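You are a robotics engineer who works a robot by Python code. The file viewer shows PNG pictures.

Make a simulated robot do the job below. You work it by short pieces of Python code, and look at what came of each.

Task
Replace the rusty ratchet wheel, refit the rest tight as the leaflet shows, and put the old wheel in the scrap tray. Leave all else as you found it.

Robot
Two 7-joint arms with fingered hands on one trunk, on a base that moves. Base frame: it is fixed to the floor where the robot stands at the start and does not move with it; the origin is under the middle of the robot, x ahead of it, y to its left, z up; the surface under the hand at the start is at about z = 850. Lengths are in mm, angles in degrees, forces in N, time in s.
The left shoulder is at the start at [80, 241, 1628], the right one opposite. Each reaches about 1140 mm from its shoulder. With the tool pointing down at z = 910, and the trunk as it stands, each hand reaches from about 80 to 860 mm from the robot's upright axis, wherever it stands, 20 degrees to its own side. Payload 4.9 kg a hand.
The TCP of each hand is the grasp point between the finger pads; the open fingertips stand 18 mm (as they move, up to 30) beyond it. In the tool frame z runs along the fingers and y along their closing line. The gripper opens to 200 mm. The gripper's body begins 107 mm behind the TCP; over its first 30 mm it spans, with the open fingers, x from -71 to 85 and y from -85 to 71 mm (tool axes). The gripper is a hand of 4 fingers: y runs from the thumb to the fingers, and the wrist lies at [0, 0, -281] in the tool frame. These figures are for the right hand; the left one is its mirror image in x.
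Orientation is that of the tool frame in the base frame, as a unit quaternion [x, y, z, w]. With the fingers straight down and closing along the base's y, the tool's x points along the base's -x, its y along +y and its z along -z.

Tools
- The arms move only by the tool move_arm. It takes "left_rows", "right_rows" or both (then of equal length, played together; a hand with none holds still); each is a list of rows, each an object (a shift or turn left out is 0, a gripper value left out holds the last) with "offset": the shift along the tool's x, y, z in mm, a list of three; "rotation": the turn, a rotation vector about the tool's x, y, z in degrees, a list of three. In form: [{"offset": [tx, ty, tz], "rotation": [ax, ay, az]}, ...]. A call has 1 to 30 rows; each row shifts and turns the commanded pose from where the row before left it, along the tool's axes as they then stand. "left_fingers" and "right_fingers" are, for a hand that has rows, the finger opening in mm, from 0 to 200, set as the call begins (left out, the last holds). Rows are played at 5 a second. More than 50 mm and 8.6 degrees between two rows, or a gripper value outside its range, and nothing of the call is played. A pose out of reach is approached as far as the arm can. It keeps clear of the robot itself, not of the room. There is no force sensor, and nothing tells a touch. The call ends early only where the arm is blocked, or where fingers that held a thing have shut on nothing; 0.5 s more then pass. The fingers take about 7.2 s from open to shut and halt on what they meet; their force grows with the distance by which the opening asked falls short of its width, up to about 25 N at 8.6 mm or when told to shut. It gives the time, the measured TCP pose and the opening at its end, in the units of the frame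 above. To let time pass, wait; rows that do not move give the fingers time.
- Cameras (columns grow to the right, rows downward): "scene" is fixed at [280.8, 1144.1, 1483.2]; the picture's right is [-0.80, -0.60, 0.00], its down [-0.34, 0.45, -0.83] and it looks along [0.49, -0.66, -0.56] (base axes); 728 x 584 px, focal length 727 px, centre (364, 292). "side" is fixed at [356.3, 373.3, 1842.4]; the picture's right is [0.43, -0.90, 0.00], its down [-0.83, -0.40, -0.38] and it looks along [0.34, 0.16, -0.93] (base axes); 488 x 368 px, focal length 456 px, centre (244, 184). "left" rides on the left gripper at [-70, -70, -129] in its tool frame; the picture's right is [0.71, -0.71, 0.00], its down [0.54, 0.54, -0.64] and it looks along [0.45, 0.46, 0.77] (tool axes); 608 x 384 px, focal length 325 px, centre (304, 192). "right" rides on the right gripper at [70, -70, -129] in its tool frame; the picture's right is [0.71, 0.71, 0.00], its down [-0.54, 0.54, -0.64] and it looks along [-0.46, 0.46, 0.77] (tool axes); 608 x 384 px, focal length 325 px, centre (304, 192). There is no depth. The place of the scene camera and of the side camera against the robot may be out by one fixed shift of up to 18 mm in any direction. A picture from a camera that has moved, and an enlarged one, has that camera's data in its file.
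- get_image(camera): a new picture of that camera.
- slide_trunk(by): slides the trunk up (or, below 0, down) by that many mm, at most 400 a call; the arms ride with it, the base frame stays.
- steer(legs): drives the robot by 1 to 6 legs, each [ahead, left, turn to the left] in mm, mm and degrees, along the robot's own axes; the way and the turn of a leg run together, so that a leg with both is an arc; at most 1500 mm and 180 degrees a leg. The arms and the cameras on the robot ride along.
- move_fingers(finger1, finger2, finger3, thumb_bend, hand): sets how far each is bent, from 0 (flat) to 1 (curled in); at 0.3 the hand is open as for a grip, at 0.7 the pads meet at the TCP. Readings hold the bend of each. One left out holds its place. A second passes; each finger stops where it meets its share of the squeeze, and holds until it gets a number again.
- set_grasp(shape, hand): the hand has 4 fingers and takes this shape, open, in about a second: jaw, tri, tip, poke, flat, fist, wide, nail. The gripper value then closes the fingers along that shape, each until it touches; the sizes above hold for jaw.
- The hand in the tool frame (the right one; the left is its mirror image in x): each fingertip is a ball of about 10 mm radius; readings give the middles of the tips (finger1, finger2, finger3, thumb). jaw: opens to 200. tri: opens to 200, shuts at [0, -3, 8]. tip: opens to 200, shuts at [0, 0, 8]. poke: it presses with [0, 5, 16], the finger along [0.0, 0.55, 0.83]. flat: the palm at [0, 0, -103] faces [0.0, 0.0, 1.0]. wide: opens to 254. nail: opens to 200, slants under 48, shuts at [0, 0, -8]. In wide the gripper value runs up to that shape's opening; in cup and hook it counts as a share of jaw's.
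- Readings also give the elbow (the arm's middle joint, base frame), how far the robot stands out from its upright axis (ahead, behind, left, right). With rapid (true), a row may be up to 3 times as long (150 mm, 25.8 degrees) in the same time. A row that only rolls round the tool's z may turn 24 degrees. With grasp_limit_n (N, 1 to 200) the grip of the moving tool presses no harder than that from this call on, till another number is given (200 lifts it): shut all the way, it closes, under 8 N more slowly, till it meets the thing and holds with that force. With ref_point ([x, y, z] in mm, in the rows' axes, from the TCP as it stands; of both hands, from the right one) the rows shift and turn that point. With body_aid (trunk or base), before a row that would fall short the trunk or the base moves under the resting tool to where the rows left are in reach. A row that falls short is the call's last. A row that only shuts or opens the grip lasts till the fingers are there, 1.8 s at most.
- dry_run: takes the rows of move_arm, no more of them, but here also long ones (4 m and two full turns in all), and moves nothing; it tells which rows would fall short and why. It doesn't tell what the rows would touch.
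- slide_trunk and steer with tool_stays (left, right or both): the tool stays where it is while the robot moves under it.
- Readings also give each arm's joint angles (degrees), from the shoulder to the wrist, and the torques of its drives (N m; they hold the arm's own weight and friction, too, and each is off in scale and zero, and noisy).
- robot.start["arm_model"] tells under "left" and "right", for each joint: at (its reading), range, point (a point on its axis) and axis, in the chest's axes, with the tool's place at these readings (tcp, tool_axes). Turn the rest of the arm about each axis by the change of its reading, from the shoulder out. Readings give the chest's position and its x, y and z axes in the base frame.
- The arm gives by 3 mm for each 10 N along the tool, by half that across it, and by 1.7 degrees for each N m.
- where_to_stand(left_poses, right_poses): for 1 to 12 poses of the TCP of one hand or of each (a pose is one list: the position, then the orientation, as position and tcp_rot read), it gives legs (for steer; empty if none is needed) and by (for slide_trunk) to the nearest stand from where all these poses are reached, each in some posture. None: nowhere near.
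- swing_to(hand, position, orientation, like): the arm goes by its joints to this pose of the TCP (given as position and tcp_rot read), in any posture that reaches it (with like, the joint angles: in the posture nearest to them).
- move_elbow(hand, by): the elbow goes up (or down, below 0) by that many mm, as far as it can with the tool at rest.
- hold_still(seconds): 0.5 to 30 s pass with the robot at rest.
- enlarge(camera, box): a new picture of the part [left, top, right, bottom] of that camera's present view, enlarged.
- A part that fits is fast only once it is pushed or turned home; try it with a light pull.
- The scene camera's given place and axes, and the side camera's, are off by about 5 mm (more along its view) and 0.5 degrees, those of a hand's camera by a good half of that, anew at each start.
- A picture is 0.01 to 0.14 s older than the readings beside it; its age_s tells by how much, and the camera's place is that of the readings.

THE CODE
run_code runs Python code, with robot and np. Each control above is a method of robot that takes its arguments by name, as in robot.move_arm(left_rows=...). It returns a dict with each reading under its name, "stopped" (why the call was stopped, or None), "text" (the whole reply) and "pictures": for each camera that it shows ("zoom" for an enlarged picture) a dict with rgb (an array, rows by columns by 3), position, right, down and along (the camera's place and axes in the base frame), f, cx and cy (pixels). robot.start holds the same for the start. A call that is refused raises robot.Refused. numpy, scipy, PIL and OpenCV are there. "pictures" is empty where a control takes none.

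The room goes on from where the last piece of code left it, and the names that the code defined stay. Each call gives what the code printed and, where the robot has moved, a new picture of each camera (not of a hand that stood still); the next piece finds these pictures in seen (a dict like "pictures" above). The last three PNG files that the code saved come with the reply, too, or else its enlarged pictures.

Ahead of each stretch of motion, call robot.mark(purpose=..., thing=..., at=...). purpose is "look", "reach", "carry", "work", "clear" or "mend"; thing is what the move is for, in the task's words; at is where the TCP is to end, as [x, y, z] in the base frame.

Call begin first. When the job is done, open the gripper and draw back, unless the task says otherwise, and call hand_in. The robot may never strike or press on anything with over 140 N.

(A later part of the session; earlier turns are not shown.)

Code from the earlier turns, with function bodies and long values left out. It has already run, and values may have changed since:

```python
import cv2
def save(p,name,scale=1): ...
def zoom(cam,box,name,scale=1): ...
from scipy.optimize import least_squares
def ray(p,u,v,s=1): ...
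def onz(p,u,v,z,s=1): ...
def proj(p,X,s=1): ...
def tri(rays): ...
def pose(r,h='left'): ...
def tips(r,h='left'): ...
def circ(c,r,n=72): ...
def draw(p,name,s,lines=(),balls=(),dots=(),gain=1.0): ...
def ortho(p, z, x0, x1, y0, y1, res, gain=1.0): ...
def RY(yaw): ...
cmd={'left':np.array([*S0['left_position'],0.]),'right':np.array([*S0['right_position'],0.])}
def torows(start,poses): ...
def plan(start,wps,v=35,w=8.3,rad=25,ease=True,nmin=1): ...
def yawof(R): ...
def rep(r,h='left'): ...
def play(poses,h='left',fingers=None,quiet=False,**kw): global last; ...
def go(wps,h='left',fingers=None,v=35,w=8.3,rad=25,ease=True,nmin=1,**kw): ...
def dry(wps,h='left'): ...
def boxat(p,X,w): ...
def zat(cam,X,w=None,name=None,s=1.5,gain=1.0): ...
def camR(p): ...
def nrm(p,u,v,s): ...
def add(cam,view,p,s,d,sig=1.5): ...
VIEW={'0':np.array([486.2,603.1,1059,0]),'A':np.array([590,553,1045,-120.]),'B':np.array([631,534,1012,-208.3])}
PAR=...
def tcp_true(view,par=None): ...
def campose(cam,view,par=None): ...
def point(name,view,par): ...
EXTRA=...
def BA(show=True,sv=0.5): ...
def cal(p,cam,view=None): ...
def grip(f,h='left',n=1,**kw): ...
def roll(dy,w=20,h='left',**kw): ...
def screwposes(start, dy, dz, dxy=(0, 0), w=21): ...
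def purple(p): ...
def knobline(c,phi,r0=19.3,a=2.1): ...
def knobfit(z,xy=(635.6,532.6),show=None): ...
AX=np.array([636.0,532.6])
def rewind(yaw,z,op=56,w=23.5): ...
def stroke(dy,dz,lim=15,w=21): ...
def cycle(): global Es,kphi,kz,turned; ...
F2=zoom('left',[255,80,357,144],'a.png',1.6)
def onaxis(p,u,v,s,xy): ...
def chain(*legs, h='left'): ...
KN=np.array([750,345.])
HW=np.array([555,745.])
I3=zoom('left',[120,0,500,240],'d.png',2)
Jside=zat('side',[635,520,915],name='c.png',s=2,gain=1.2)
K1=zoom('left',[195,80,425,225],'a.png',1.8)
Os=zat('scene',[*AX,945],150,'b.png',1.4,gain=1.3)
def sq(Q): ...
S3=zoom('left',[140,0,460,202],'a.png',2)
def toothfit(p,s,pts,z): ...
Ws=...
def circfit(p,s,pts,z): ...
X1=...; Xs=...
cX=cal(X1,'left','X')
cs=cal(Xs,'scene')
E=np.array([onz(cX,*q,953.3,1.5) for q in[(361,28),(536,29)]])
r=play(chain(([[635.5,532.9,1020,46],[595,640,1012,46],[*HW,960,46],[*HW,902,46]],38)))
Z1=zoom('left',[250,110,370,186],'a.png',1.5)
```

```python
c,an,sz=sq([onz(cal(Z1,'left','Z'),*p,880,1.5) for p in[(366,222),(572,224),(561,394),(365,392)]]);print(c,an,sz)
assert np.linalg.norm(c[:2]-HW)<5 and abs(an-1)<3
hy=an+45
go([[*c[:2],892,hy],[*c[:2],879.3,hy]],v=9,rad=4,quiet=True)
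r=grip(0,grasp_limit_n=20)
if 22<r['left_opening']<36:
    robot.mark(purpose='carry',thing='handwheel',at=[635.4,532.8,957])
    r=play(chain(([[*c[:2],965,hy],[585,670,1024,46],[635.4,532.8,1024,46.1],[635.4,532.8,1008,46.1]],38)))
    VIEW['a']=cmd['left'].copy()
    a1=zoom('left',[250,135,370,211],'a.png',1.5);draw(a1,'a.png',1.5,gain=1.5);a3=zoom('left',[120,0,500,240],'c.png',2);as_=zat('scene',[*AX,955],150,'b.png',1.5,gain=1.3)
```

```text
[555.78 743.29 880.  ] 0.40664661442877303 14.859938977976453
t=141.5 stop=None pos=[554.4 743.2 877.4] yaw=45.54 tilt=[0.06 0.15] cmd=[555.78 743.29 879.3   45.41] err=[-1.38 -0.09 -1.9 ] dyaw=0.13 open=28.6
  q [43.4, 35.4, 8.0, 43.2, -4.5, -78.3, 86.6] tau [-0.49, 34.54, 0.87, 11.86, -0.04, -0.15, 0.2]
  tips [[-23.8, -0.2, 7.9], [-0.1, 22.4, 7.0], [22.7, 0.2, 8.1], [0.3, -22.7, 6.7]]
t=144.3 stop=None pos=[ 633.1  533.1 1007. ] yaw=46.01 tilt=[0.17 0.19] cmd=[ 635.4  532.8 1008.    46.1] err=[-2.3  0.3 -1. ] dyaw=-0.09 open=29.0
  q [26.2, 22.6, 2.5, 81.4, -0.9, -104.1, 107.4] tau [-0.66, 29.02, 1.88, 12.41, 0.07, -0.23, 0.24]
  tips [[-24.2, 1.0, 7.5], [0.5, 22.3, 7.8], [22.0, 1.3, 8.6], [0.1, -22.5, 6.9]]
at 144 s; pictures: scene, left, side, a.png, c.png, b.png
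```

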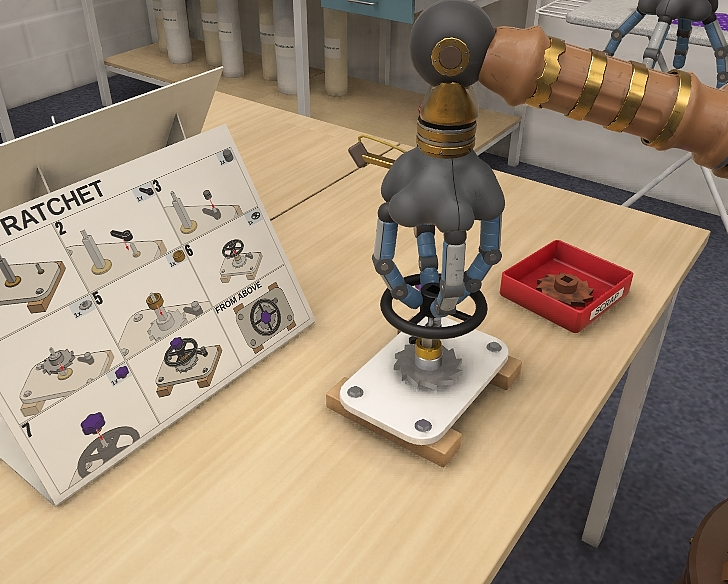

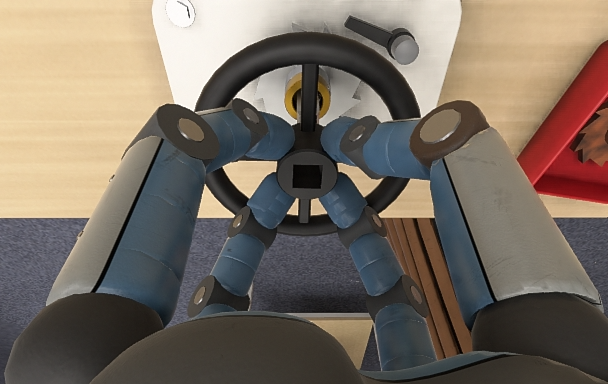

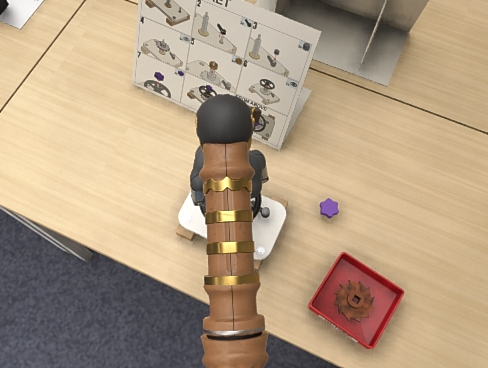

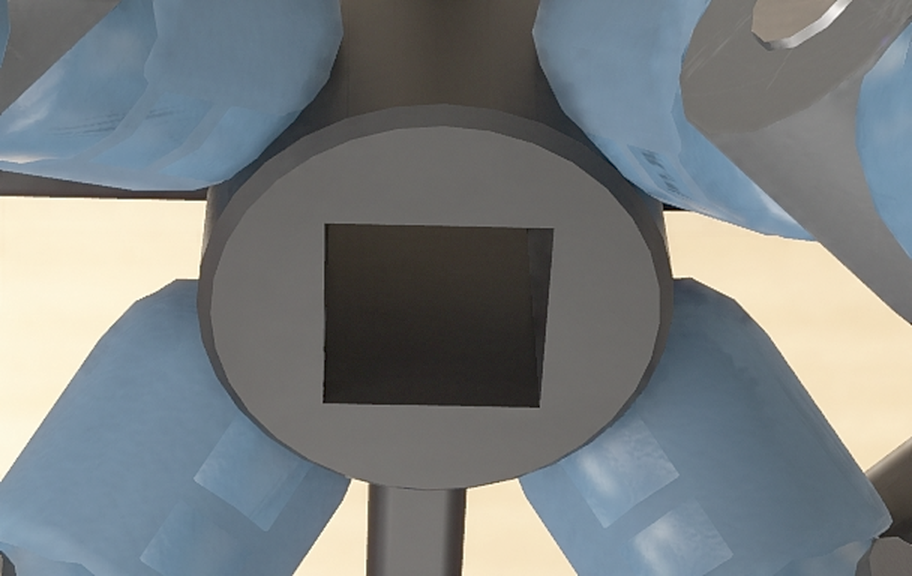

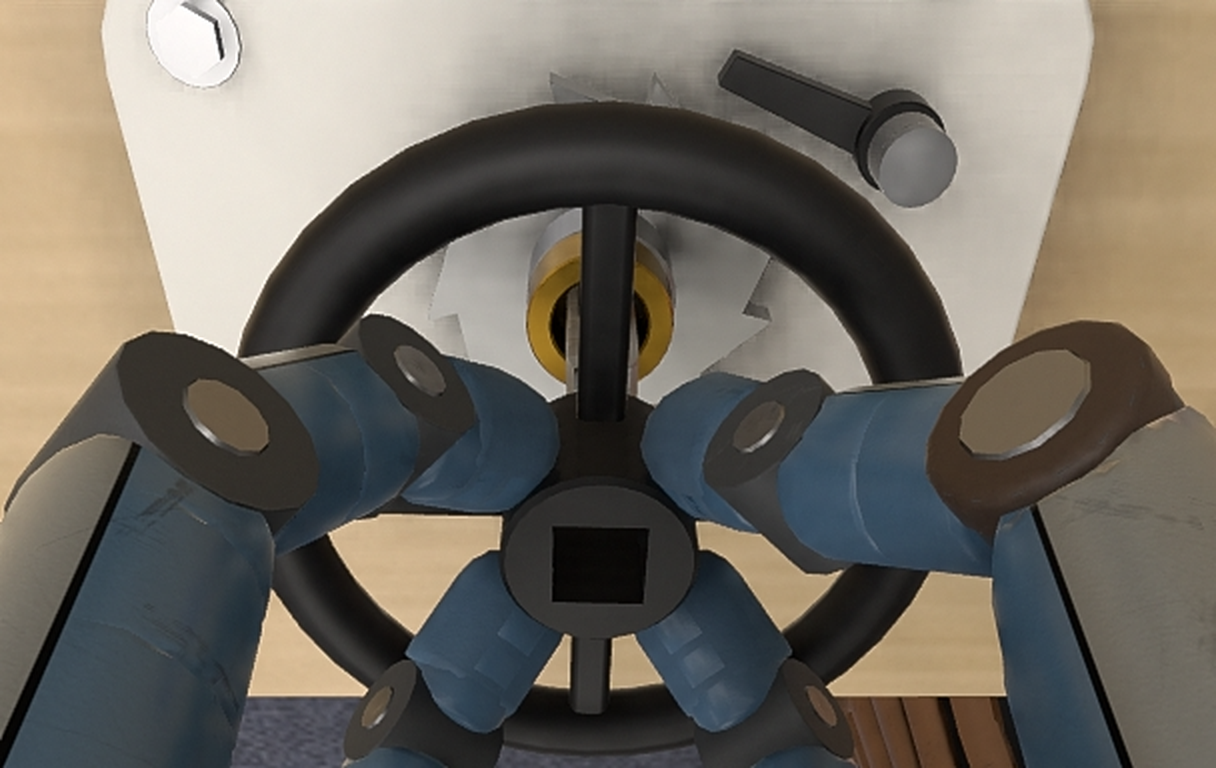

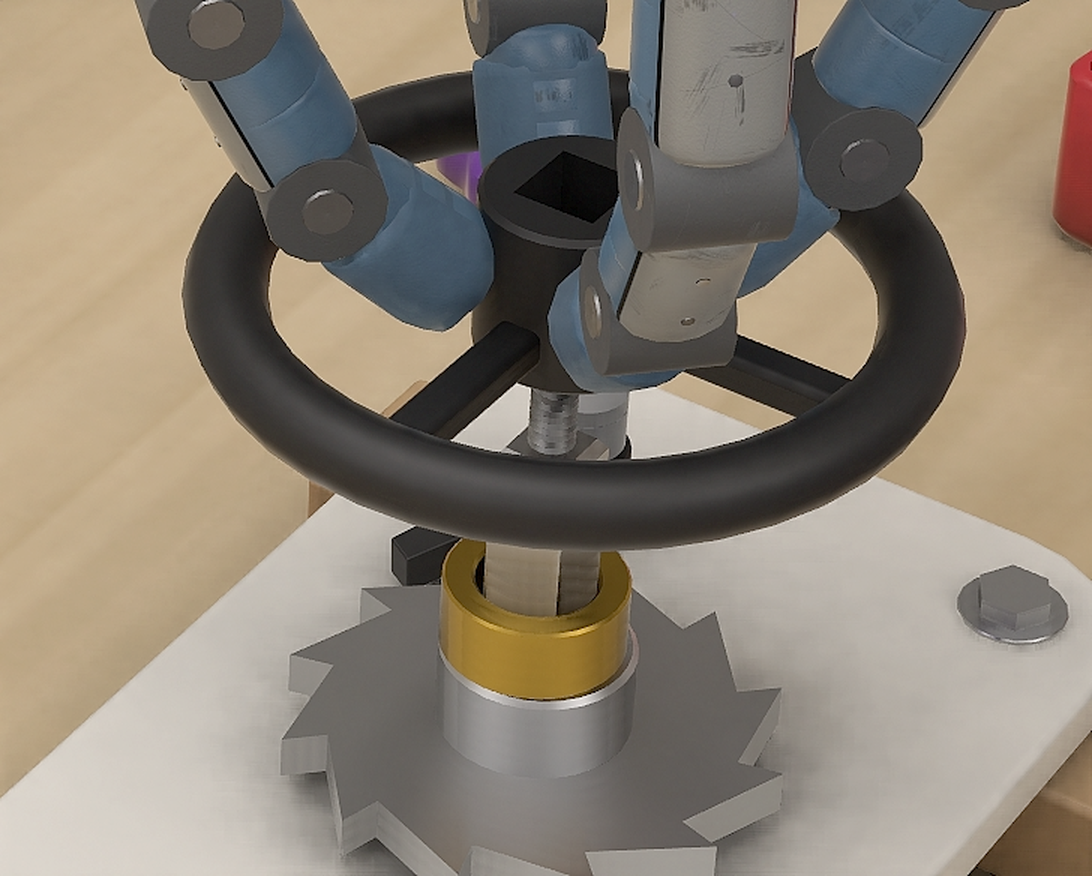

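```python
PAR.update(cap=np.array([663,465,920.]),pawl=np.array([678,505,898.]),wA=np.array([642,540,1008.]),wB=np.array([642,525,1008.]),wD=np.array([628,540,1008.]))
add('side',None,Jside,2,dict(cap=(808,369),pawl=(630,263)),2.5)
add('left','I',I3,2,dict(cap=(910,173),pawl=(720,90),bFL=(208,49)),2)
add('left','S',S3,2,dict(cap=(1015,212),pawl=(783,108),bFL=(163,63)),2)
add('left','a',a3,2,dict(cap=(918,168),pawl=(718,81),bFL=(190,37)),2)
add('scene',None,Os,1.4,dict(pawl=(388,472)),2)
add('scene',None,as_,1.5,dict(wA=(514,191),wB=(563,151),wD=(590,223)))
add('left','a',a1,1.5,dict(wA=(325,223),wB=(554,229),wD=(323,403)))
BA(False,sv=1.0)
for k in ('mount','stud','cap','pawl','V:a','V:S','V:I','wA','wB','wD'): print(k,PAR[k])
ca=cal(a1,'left','a');zt=np.mean([PAR[k][2] for k in('wA','wB','wD')])
print(sq([onz(ca,*p,zt,1.5) for p in[(325,223),(554,229),(540,408),(323,403)]]))
print([onz(cal(a3,'left','a'),*q,953.3,2) for q in[(566,363),(638,363)]])
```

```text
rms 0.5034097859617892 []
mount [-2.82  1.26 -4.3   0.28 -0.04 -0.16]
stud [635.95 532.66 974.1 ]
cap [667.18 467.21 914.75]
pawl [678.36 507.48 895.55]
V:a [-2.4  -0.12 -1.4  -0.13  0.16  0.03]
V:S [-0.39  0.88  1.39  0.05 -0.   -0.04]
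V:I [ 0.4  -0.11 -0.14  0.   -0.01  0.03]
wA [ 641.22  540.82 1008.85]
wB [ 641.04  526.03 1008.76]
wD [ 626.51  540.98 1009.12]
(array([ 633.72,  533.47, 1008.91]), np.float64(-0.46801599424049556), np.float64(14.911112857035912))
[array([640.86, 539.49, 953.3 ]), array([641.15, 525.51, 953.3 ])]
at 144 s; pictures: none, as the robot has not moved
```

```python
r=go([[637.0,532.3,1004,47.4],[637.0,532.3,987,47.4]],v=8,rad=2)
VIEW['b']=cmd['left'].copy()
b1=zoom('left',[250,135,370,211],'a.png',1.5);draw(b1,'a.png',1.5,gain=1.5);b3=zoom('left',[120,0,500,240],'c.png',2);bs=zat('scene',[*AX,955],150,'b.png',1.5,gain=1.3)
```

```text
t=145.7 stop=None pos=[636.5 531.7 986.6] yaw=47.28 tilt=[ 0.05 -0.1 ] cmd=[637.  532.3 987.   47.4] err=[-0.5 -0.6 -0.4] dyaw=-0.12 open=29.0
  q [25.7, 22.5, 2.8, 78.9, -1.0, -101.1, 108.7] tau [-0.54, 28.89, 1.42, 13.41, -0.02, -0.17, 0.2]
  tips [[-24.2, 1.0, 7.5], [0.5, 22.3, 7.8], [22.0, 1.3, 8.6], [0.1, -22.5, 6.9]]
at 146 s; pictures: scene, left, side, a.png, c.png, b.png
```

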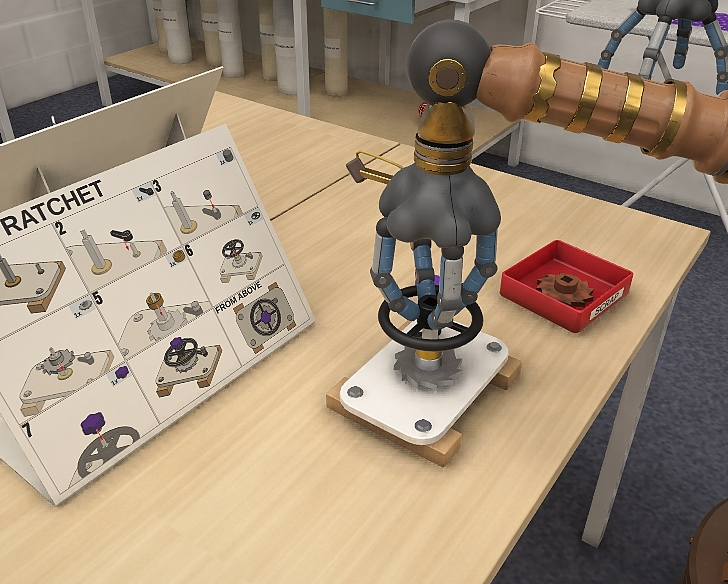

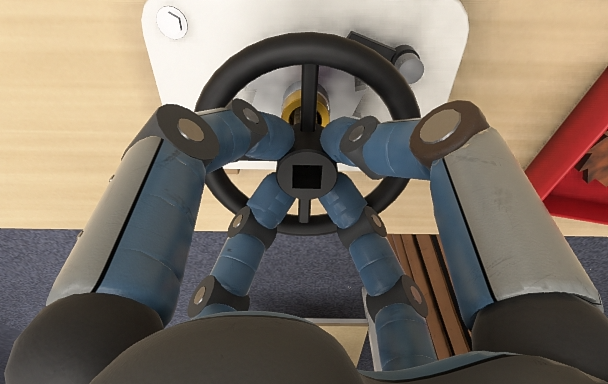

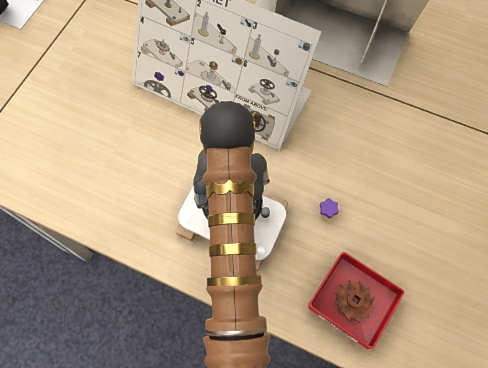

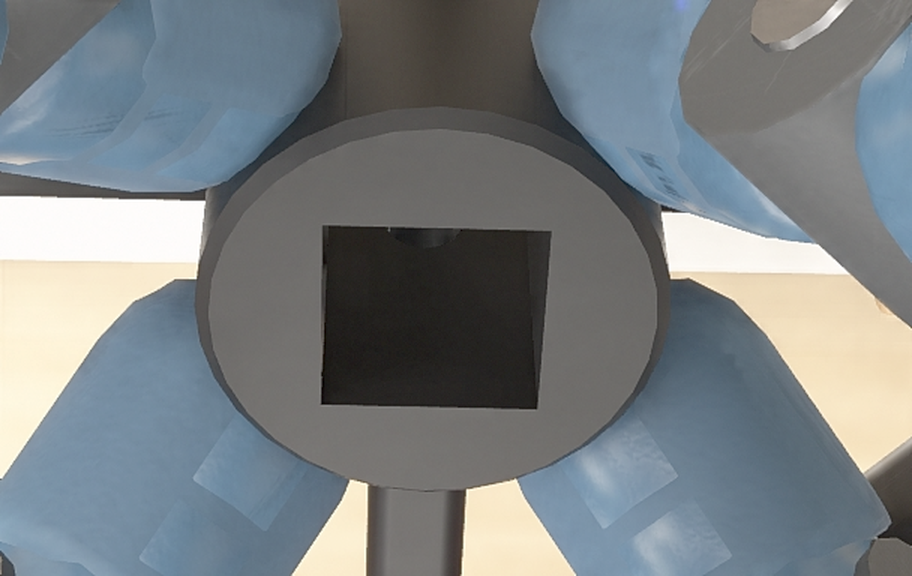

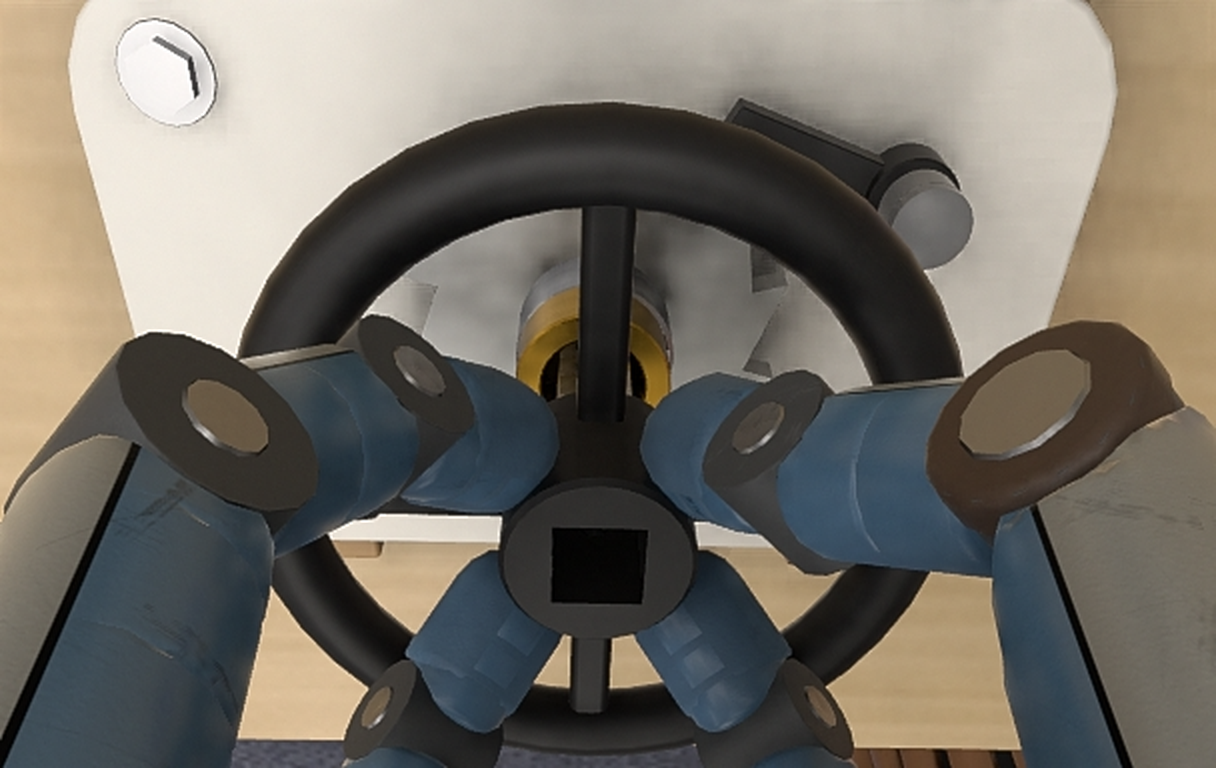

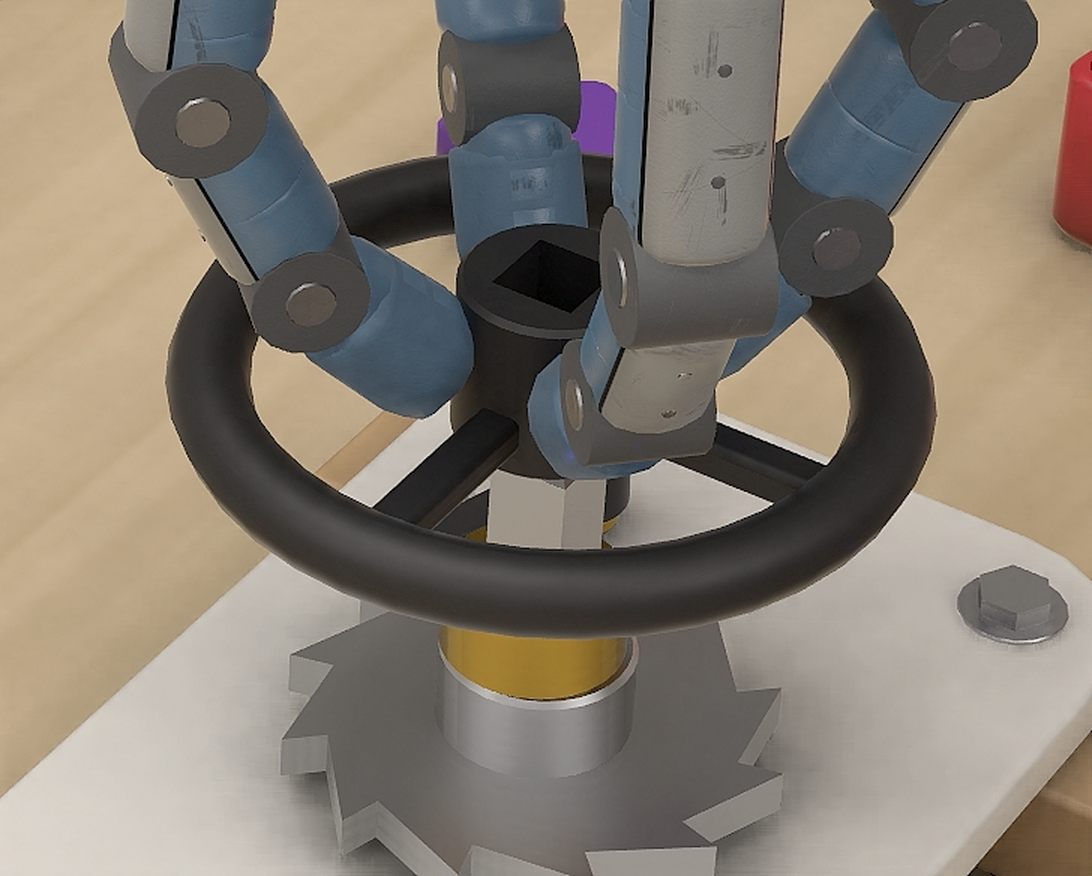

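```python
PAR.update(xA=np.array([642,540,988.]),xB=np.array([642,525,988.]),xD=np.array([628,540,988.]))
add('left','b',b3,2,dict(cap=(928,225),bFL=(161,74)),2)
add('scene',None,bs,1.5,dict(xA=(493,280),xB=(541,240),xD=(570,312)))
add('left','b',b1,1.5,dict(xA=(323,225),xB=(552,231),xD=(321,405)))
BA(False,sv=1.0)
for k in ('stud','V:b','xA','xB','xD'): print(k,PAR[k])
cb=cal(b1,'left','b');zt=np.mean([PAR[k][2] for k in('xA','xB','xD')])
print(sq([onz(cb,*p,zt,1.5) for p in[(323,225),(552,231),(538,409),(321,405)]]), onz(cb,425,248,974.1,1.5)+[3,0,0])
```

```text
rms 0.5056462457784018 []
stud [635.96 532.77 974.21]
V:b [-0.05 -1.1  -0.   -0.12  0.01 -0.09]
xA [644.85 539.63 989.3 ]
xB [644.83 524.82 989.02]
xD [630.02 539.48 989.43]
(array([637.44, 532.13, 989.25]), np.float64(0.7808198395697659), np.float64(14.888969771818594)) [635.51 532.32 974.1 ]
at 146 s; pictures: none, as the robot has not moved
```

```python
r=play([[635.5,532.7,987,47.6],[635.5,532.7,985,47.6]]+[[635.5,532.7,z,47.6] for z in(983,981,979,976)])
c1=zoom('left',[250,135,370,211],'c.png',1.3);draw(c1,'c.png',1.3,gain=1.5)
if abs(r['left_position'][2]-976)<2.5 and r['left_joint torques'][1]>25:
    r=play(chain(([[635.5,532.7,963,47.6]],7),([[635.5,532.7,954.3,47.6]],3)))
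c2=zoom('left',[250,135,370,211],'a.png',1.3);draw(c2,'a.png',1.3,gain=1.5);cs_=zat('scene',[*AX,955],150,'b.png',1.5,gain=1.3)
```

```text
t=147.2 stop=None pos=[634.3 532.  976.5] yaw=47.65 tilt=[0.06 0.15] cmd=[635.5 532.7 976.   47.6] err=[-1.2 -0.7  0.5] dyaw=0.05 open=29.0
  q [25.7, 22.3, 3.0, 77.7, -1.1, -99.9, 109.0] tau [-0.56, 29.28, 1.61, 13.45, 0.0, -0.24, 0.24]
  tips [[-22.9, 1.3, 7.9], [0.5, 22.3, 7.8], [22.0, 1.3, 8.6], [0.1, -22.5, 6.9]]
t=149.4 stop=None pos=[633.5 531.7 955.8] yaw=47.65 tilt=[0.06 0.15] cmd=[635.5 532.7 954.3  47.6] err=[-2.  -1.   1.5] dyaw=0.05 open=29.0
  q [25.6, 22.2, 3.2, 74.9, -1.2, -96.9, 109.0] tau [0.07, 26.9, 1.68, 11.38, -0.13, -0.21, 0.31]
  tips [[-22.9, 1.3, 7.9], [0.5, 22.3, 7.8], [22.0, 1.3, 8.6], [0.1, -22.5, 6.9]]
at 149 s; pictures: scene, left, side, c.png, a.png, b.png
```

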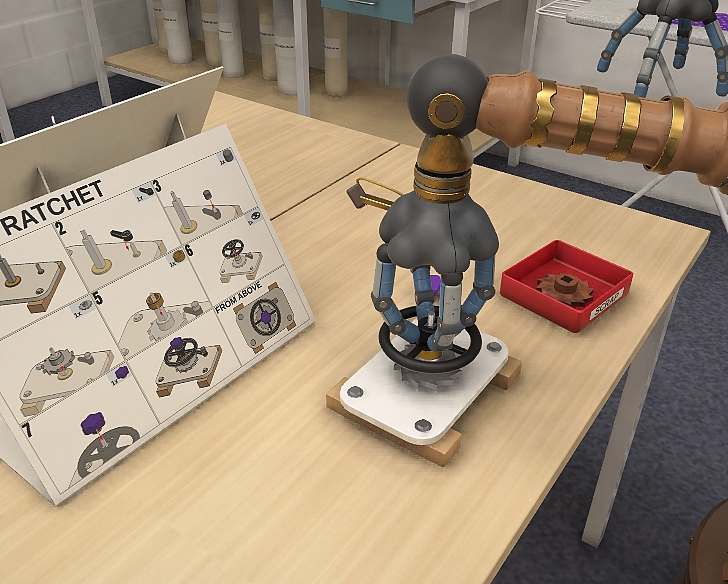

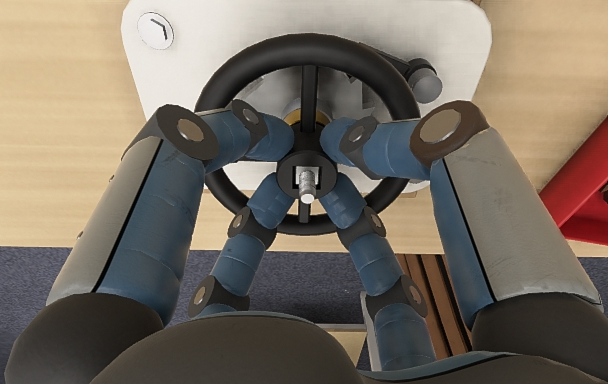

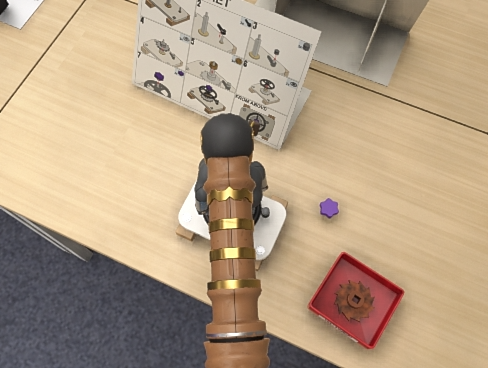

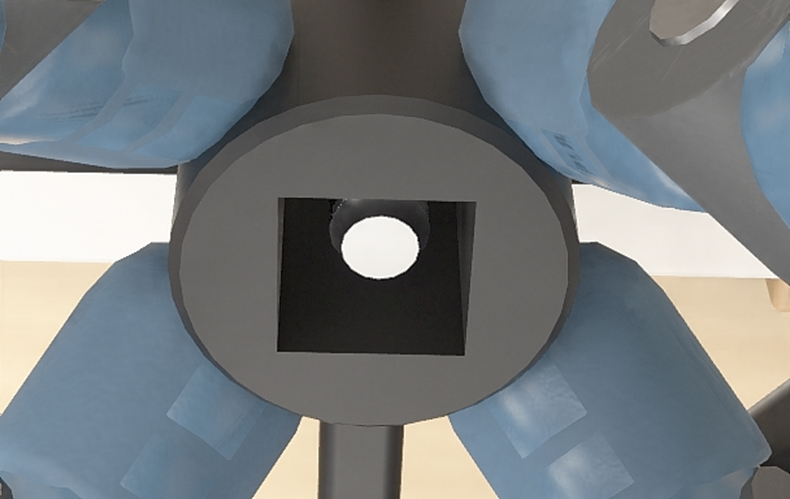

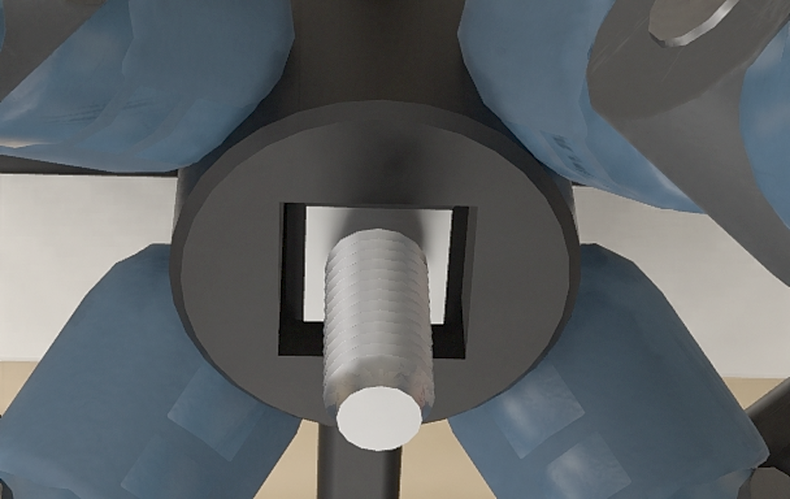

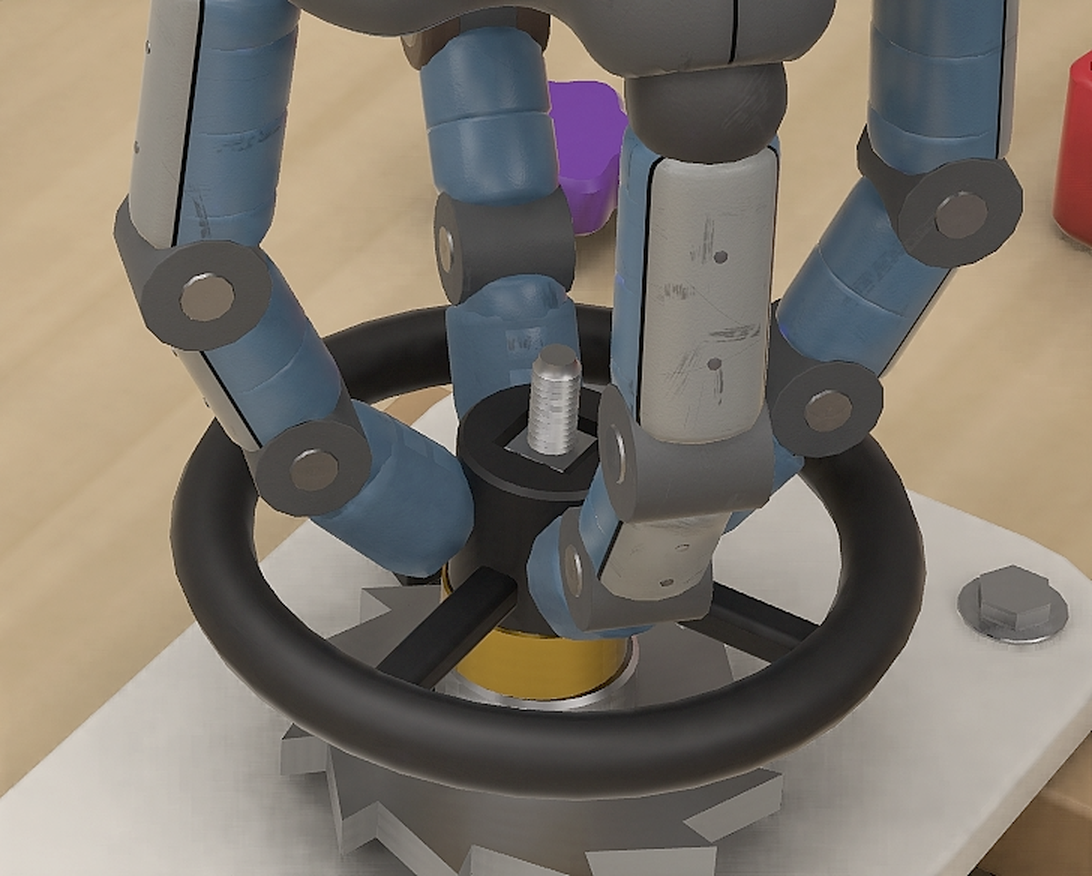

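```python
kz_=zat('side',[*KN,874]);m=purple(kz_);ck=cal(kz_,'side')
cn=max(cv2.findContours(m.astype(np.uint8),0,1)[0],key=len)[:,0]+.5
T=np.array([onz(ck,u,v,868) for u,v in cn]);cc=T.mean(0);zz=(T[:,0]-cc[0])+1j*(T[:,1]-cc[1])
ph=np.degrees(np.angle(((np.abs(zz)-np.abs(zz).mean())*np.exp(6j*np.angle(zz))).sum()))/6%60;print(cc,ph)
ky=61+(ph+15-61)%30;print(ky)
robot.mark(purpose='clear',thing='handwheel',at=[635.5,532.7,1010])
grip(46,quiet=True)
robot.mark(purpose='reach',thing='purple knob',at=[750,345,875.3])
r=play(chain(([[635.5,532.7,1022,47.6],[695,435,1012,(47.6+ky)/2],[*KN,950,ky],[*KN,900,ky]],38)),fingers=60)
VIEW['d']=cmd['left'].copy()
d1=zoom('left',[240,100,380,188],'a.png',1.6);draw(d1,'a.png',1.6,gain=1.3);ds=zat('scene',[*AX,945],150,'b.png',1.4,gain=1.3)
```

```text
[750.31 346.02 868.  ] 27.18719646502737
72.18719646502737
t=153.5 stop=None pos=[748.4 343.4 899.4] yaw=72.02 tilt=[0.03 0.16] cmd=[750.   345.   900.    72.19] err=[-1.6 -1.6 -0.6] dyaw=-0.17 open=60.7
  q [7.0, 30.8, 3.5, 53.7, -1.7, -84.2, 152.3] tau [0.31, 31.36, 1.14, 12.2, -0.06, -0.14, 0.15]
  tips [[-40.1, -0.5, 8.6], [0.2, 39.3, 7.6], [39.4, -0.2, 7.9], [0.3, -39.7, 8.0]]
at 153 s; pictures: scene, left, side, a.png, b.png
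```

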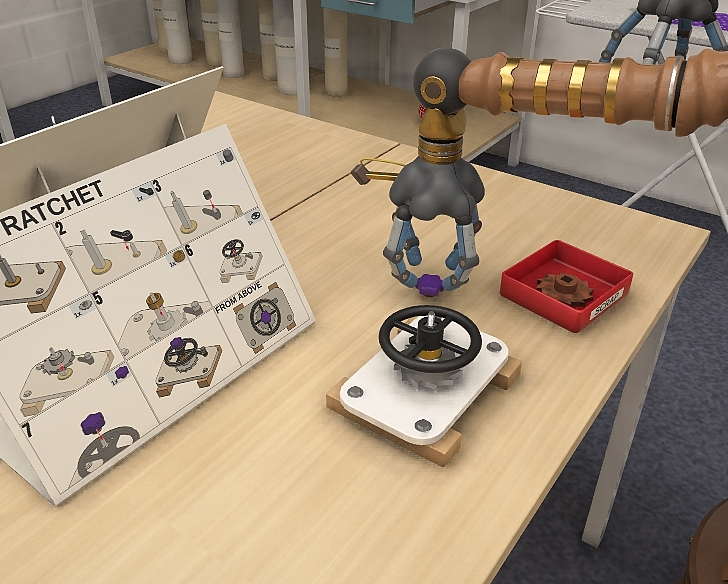

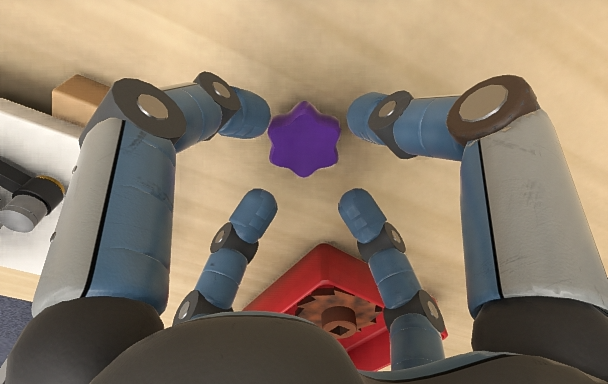

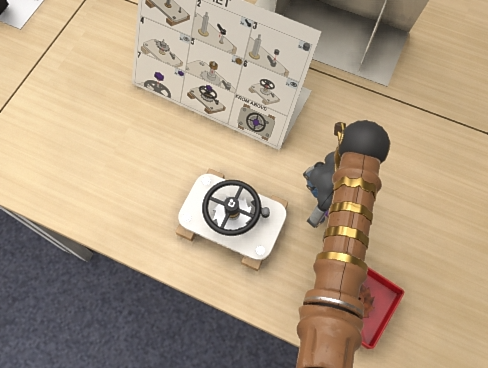

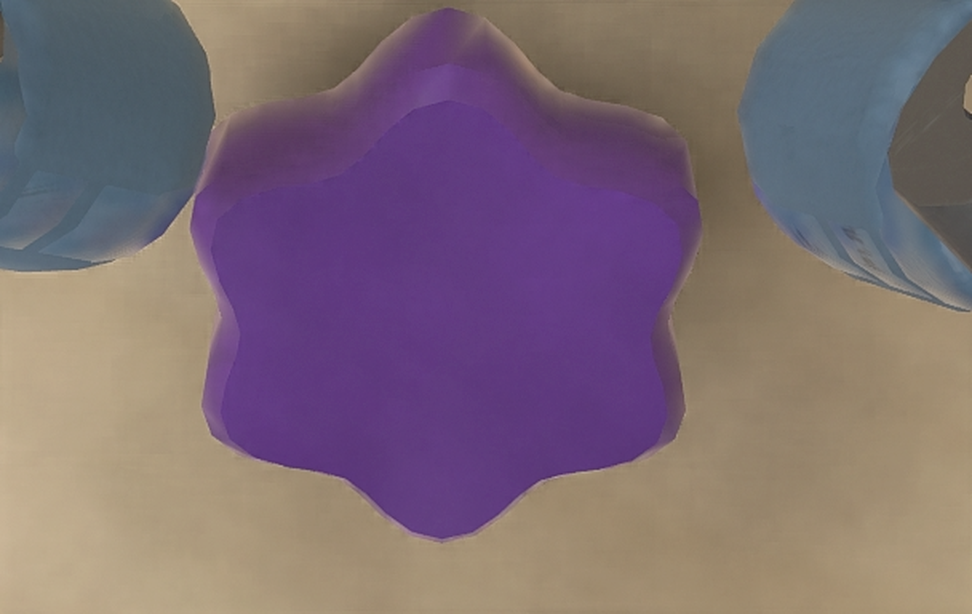

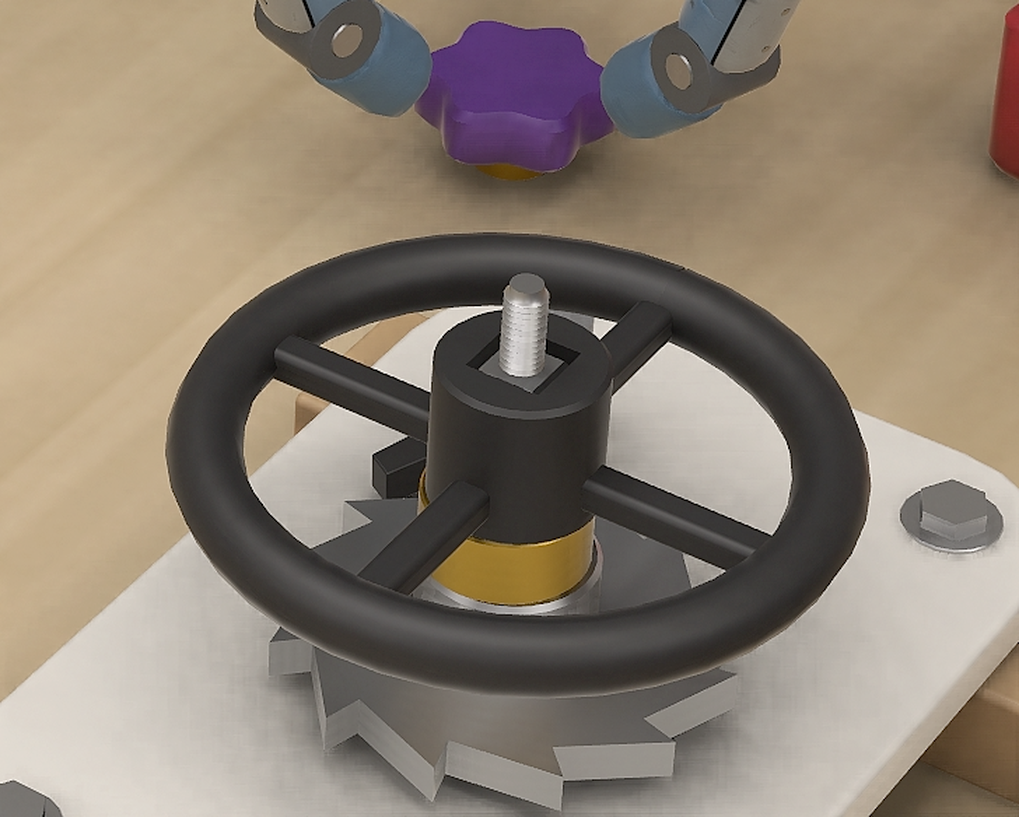

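```python
def hexfit(p,s,pts,z):
    T=np.array([onz(p,*q,z,s) for q in pts]);c=T.mean(0);w=(T[:,0]-c[0])+1j*(T[:,1]-c[1]);return c,np.degrees(np.angle((w**6).sum()))/6%60,np.abs(w).mean()
c,an,rr=hexfit(cal(d1,'left','d'),1.6,[(449,100),(675,217),(657,442),(441,539),(229,440),(218,213)],874.5);print(c,an,rr)
assert np.linalg.norm(c[:2]-KN)<5
go([[*c[:2],888,ky],[*c[:2],875,ky]],v=9,rad=4,quiet=True)
r=grip(0,grasp_limit_n=15)
if 32<r['left_opening']<46:
    robot.mark(purpose='carry',thing='purple knob',at=[636,532.6,987])
    r=play(chain(([[*c[:2],965,ky],[690,445,1022,85],[636,532.6,1022,92],[636,532.6,1004,92]],38)))
    VIEW['e']=cmd['left'].copy()
    e1=zoom('left',[240,120,380,208],'a.png',1.6);draw(e1,'a.png',1.6,gain=1.3);e3=zoom('left',[120,0,500,240],'c.png',2);es=zat('scene',[*AX,980],122,'b.png',1.6,gain=1.3)
```

```text
[749.44 347.36 874.5 ] 26.722195668264607 21.059437852190694
t=156.3 stop=None pos=[747.9 347.5 874.3] yaw=72.02 tilt=[0.03 0.16] cmd=[749.44 347.36 875.    72.19] err=[-1.54  0.14 -0.7 ] dyaw=-0.17 open=39.6
  q [7.3, 32.0, 3.7, 48.2, -1.8, -79.9, 152.0] tau [-0.93, 31.9, 1.33, 12.05, 0.04, -0.31, 0.2]
  tips [[-27.3, -0.2, 8.0], [1.0, 27.0, 7.2], [28.4, -0.1, 6.8], [0.3, -28.1, 7.1]]
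t=159.0 stop=None pos=[ 635.   530.3 1004. ] yaw=91.62 tilt=[ 0.16 -0.16] cmd=[ 636.   532.6 1004.    92. ] err=[-1.  -2.3  0. ] dyaw=-0.38 open=39.6
  q [19.9, 22.9, 10.9, 81.0, -4.4, -103.3, 150.8] tau [0.33, 28.24, 0.78, 11.65, -0.12, -0.21, 0.2]
  tips [[-27.3, -0.2, 8.0], [1.0, 27.0, 7.2], [28.4, -0.1, 6.8], [0.3, -28.1, 7.1]]
at 159 s; pictures: scene, left, side, a.png, c.png, b.png
```

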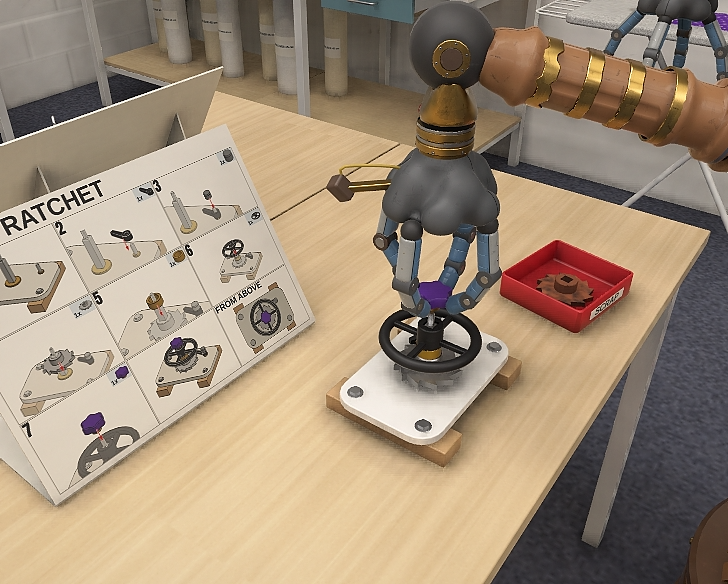

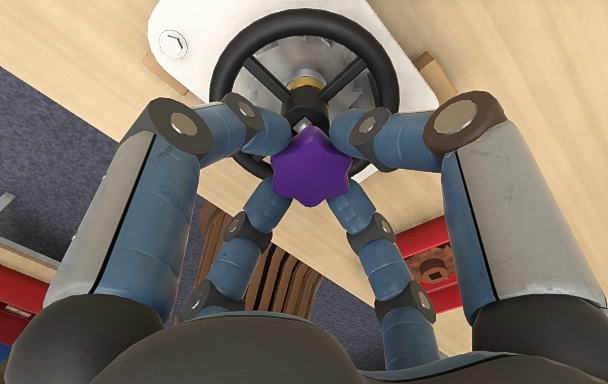

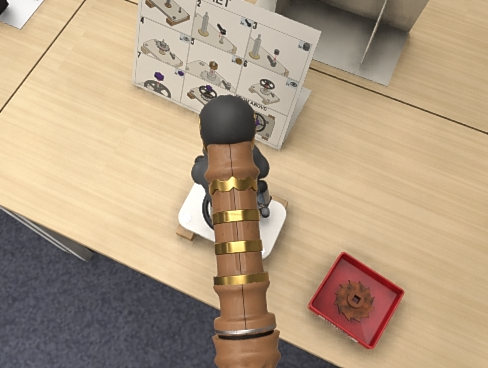

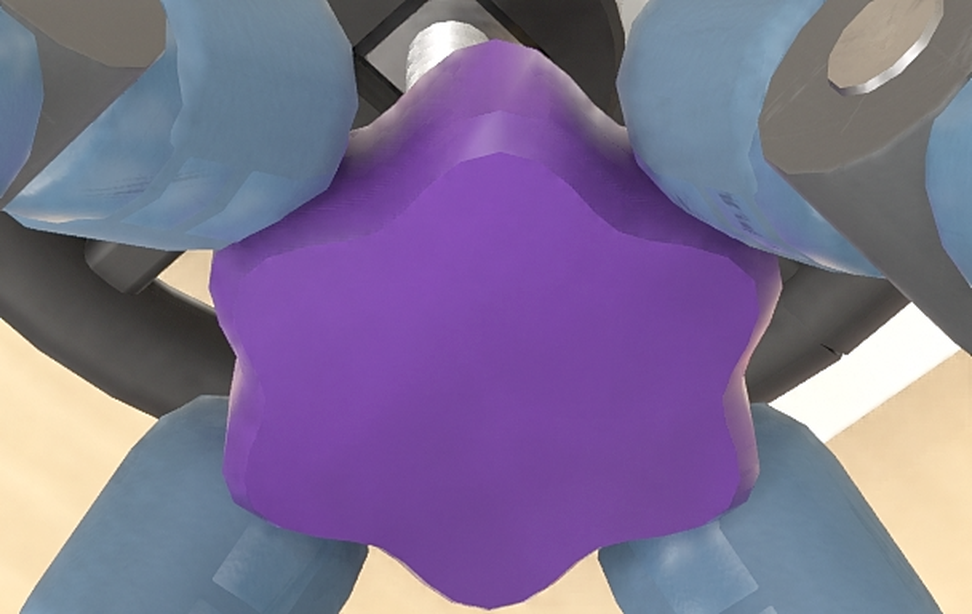

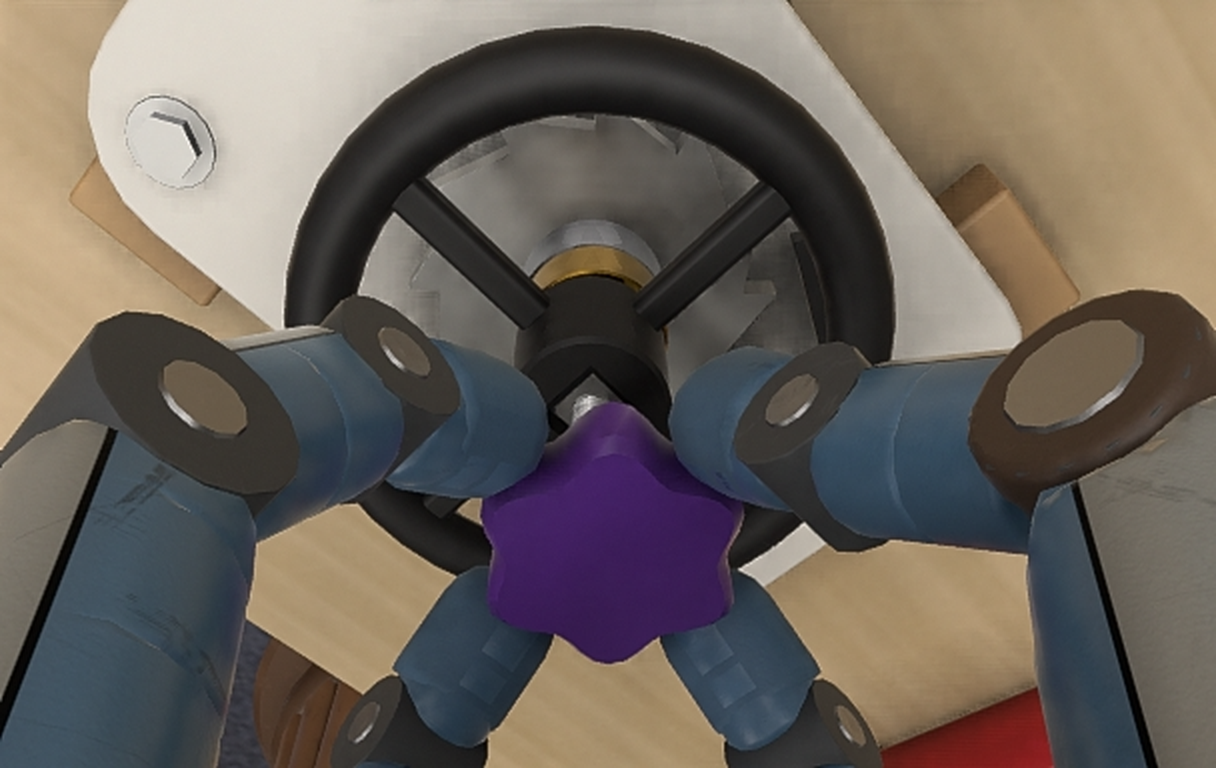

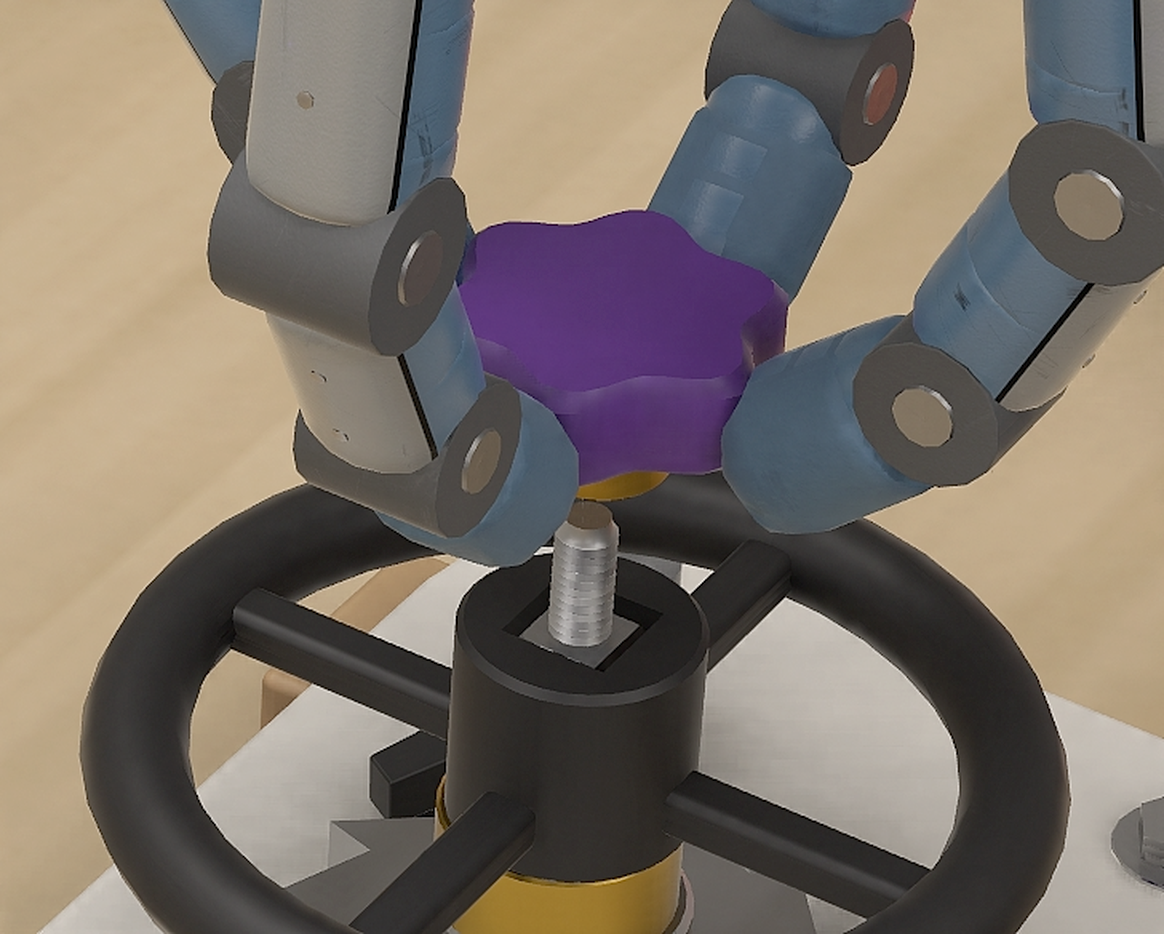

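```python
add('left','e',e3,2,dict(bNL=(168,146),fNLo=(70,203,4),fNLi=(205,306,4),fFRi=(1008,190,4)),2)
PAR['shA']=np.array([641.5,538.3,955.5])
EXTRA.append(lambda q:(q['shA']-q['stud']-[5.5,5.75,-18.3])/[.3,.3,.5])
add('left','e',e3,2,dict(shA=(592,375)),2);add('left','F',F2,1.6,dict(shA=(535,261)),2);add('left','K',K1,1.8,dict(shA=(491,417)),2);add('scene',None,Ws,1.3,dict(shA=(446,305)),2)
BA(False,sv=1.0);print(PAR['V:e'],PAR['stud'],PAR['shA'])
ps=[(475,240),(490,225),(520,221),(560,225),(600,215),(641,210),(675,220),(705,248),(750,265),(773,290),(765,308),(742,325),(741,345),(746,362),(725,376),(680,377),(640,376),(600,388),(568,392),(540,384),(520,360),(497,342)]
ph_=[(501,152),(545,165),(600,215),(640,238),(725,257),(755,282),(752,325),(724,400),(740,480),(730,510),(690,533),(605,546),(560,580),(489,606),(420,580),(375,545),(290,530),(252,500),(245,475),(261,410),(238,330),(240,275),(270,255),(360,238),(410,205),(460,162)]
def outfit(p,s,pts,z,ph=46):
    T=np.array([onz(p,*q,z,s) for q in pts])
    def res(x):
        w=(T[:,0]-x[0])+1j*(T[:,1]-x[1]);return np.abs(w)-x[3]-x[4]*np.cos(6*(np.angle(w)-np.radians(x[2])))
    f=least_squares(res,[636,532,ph,19,2]);return f.x,round(float(f.fun.std()),2)
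for z in(1003,1004,1005): print(z,outfit(cal(e1,'left','e'),1.6,ph_,z),outfit(cal(es,'scene'),1.6,ps,z))
```

```text
rms 0.5112941532141234 []
[ 0.46 -1.45 -0.09 -0.04 -0.    0.02] [635.82 532.93 974.14] [641.13 538.48 956.21]
1003 (array([636.15, 528.96,  46.92,  19.14,   2.03]), 0.16) (array([638.13, 527.43,  47.02,  18.88,   2.09]), 0.28)
1004 (array([636.64, 529.53,  46.92,  18.99,   2.02]), 0.16) (array([637.4 , 528.7 ,  47.02,  18.85,   2.08]), 0.28)
1005 (array([637.13, 530.11,  46.92,  18.85,   2.  ]), 0.15) (array([636.67, 529.97,  47.02,  18.81,   2.08]), 0.28)
at 159 s; pictures: none, as the robot has not moved
```

```python
def brassarc(z,c):
    p=cal(z,'scene');a=cv2.GaussianBlur(np.asarray(z['rgb']).astype(float),(0,0),.6)
    m=(a[...,0]>a[...,2]*2.6)&(a[...,1]>a[...,2]*1.8)&(a[...,0]>50)
    u,v=proj(p,c);R=p['f']/np.linalg.norm(p['position']-c)*10
    out=[]
    for x in range(int(u-R),int(u+R)):
        ys=np.where(m[int(v):int(v+R*.8),x])[0]
        if len(ys)>2:
            k=0
            while k+1<len(ys) and ys[k+1]==ys[k]+1:k+=1
            out.append((x+.5,int(v)+ys[k]+1))
    return p,out[2:-2]
p,pts=brassarc(ds,np.array([750,346,850.]));print('on table',circfit(p,1,pts,850))
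p,pts=brassarc(es,np.array([636.8,530,980.]));T=np.array([onz(p,*q,980.2) for q in pts])
print(circfit(p,1,pts,980.2))
for R in(8.5,9,9.5):print(R,least_squares(lambda x:np.linalg.norm(T[:,:2]-x,axis=1)-R,[637,530],loss='cauchy',f_scale=.2).x)
draw(p,'a.png',1.6,lines=[circ([637,529.8,980.2],9),knobline([637,529.8,1004.7],47,18.9,2.05),knobline([637,529.8,990.7],47,20.9,2.05)],gain=1.3)
```

```text
on table [749.18 347.09   9.19]
[637.55 528.69   9.49]
8.5 [636.7  529.34]
9 [637.13 529.03]
9.5 [637.57 528.73]
at 159 s; pictures: a.png
```

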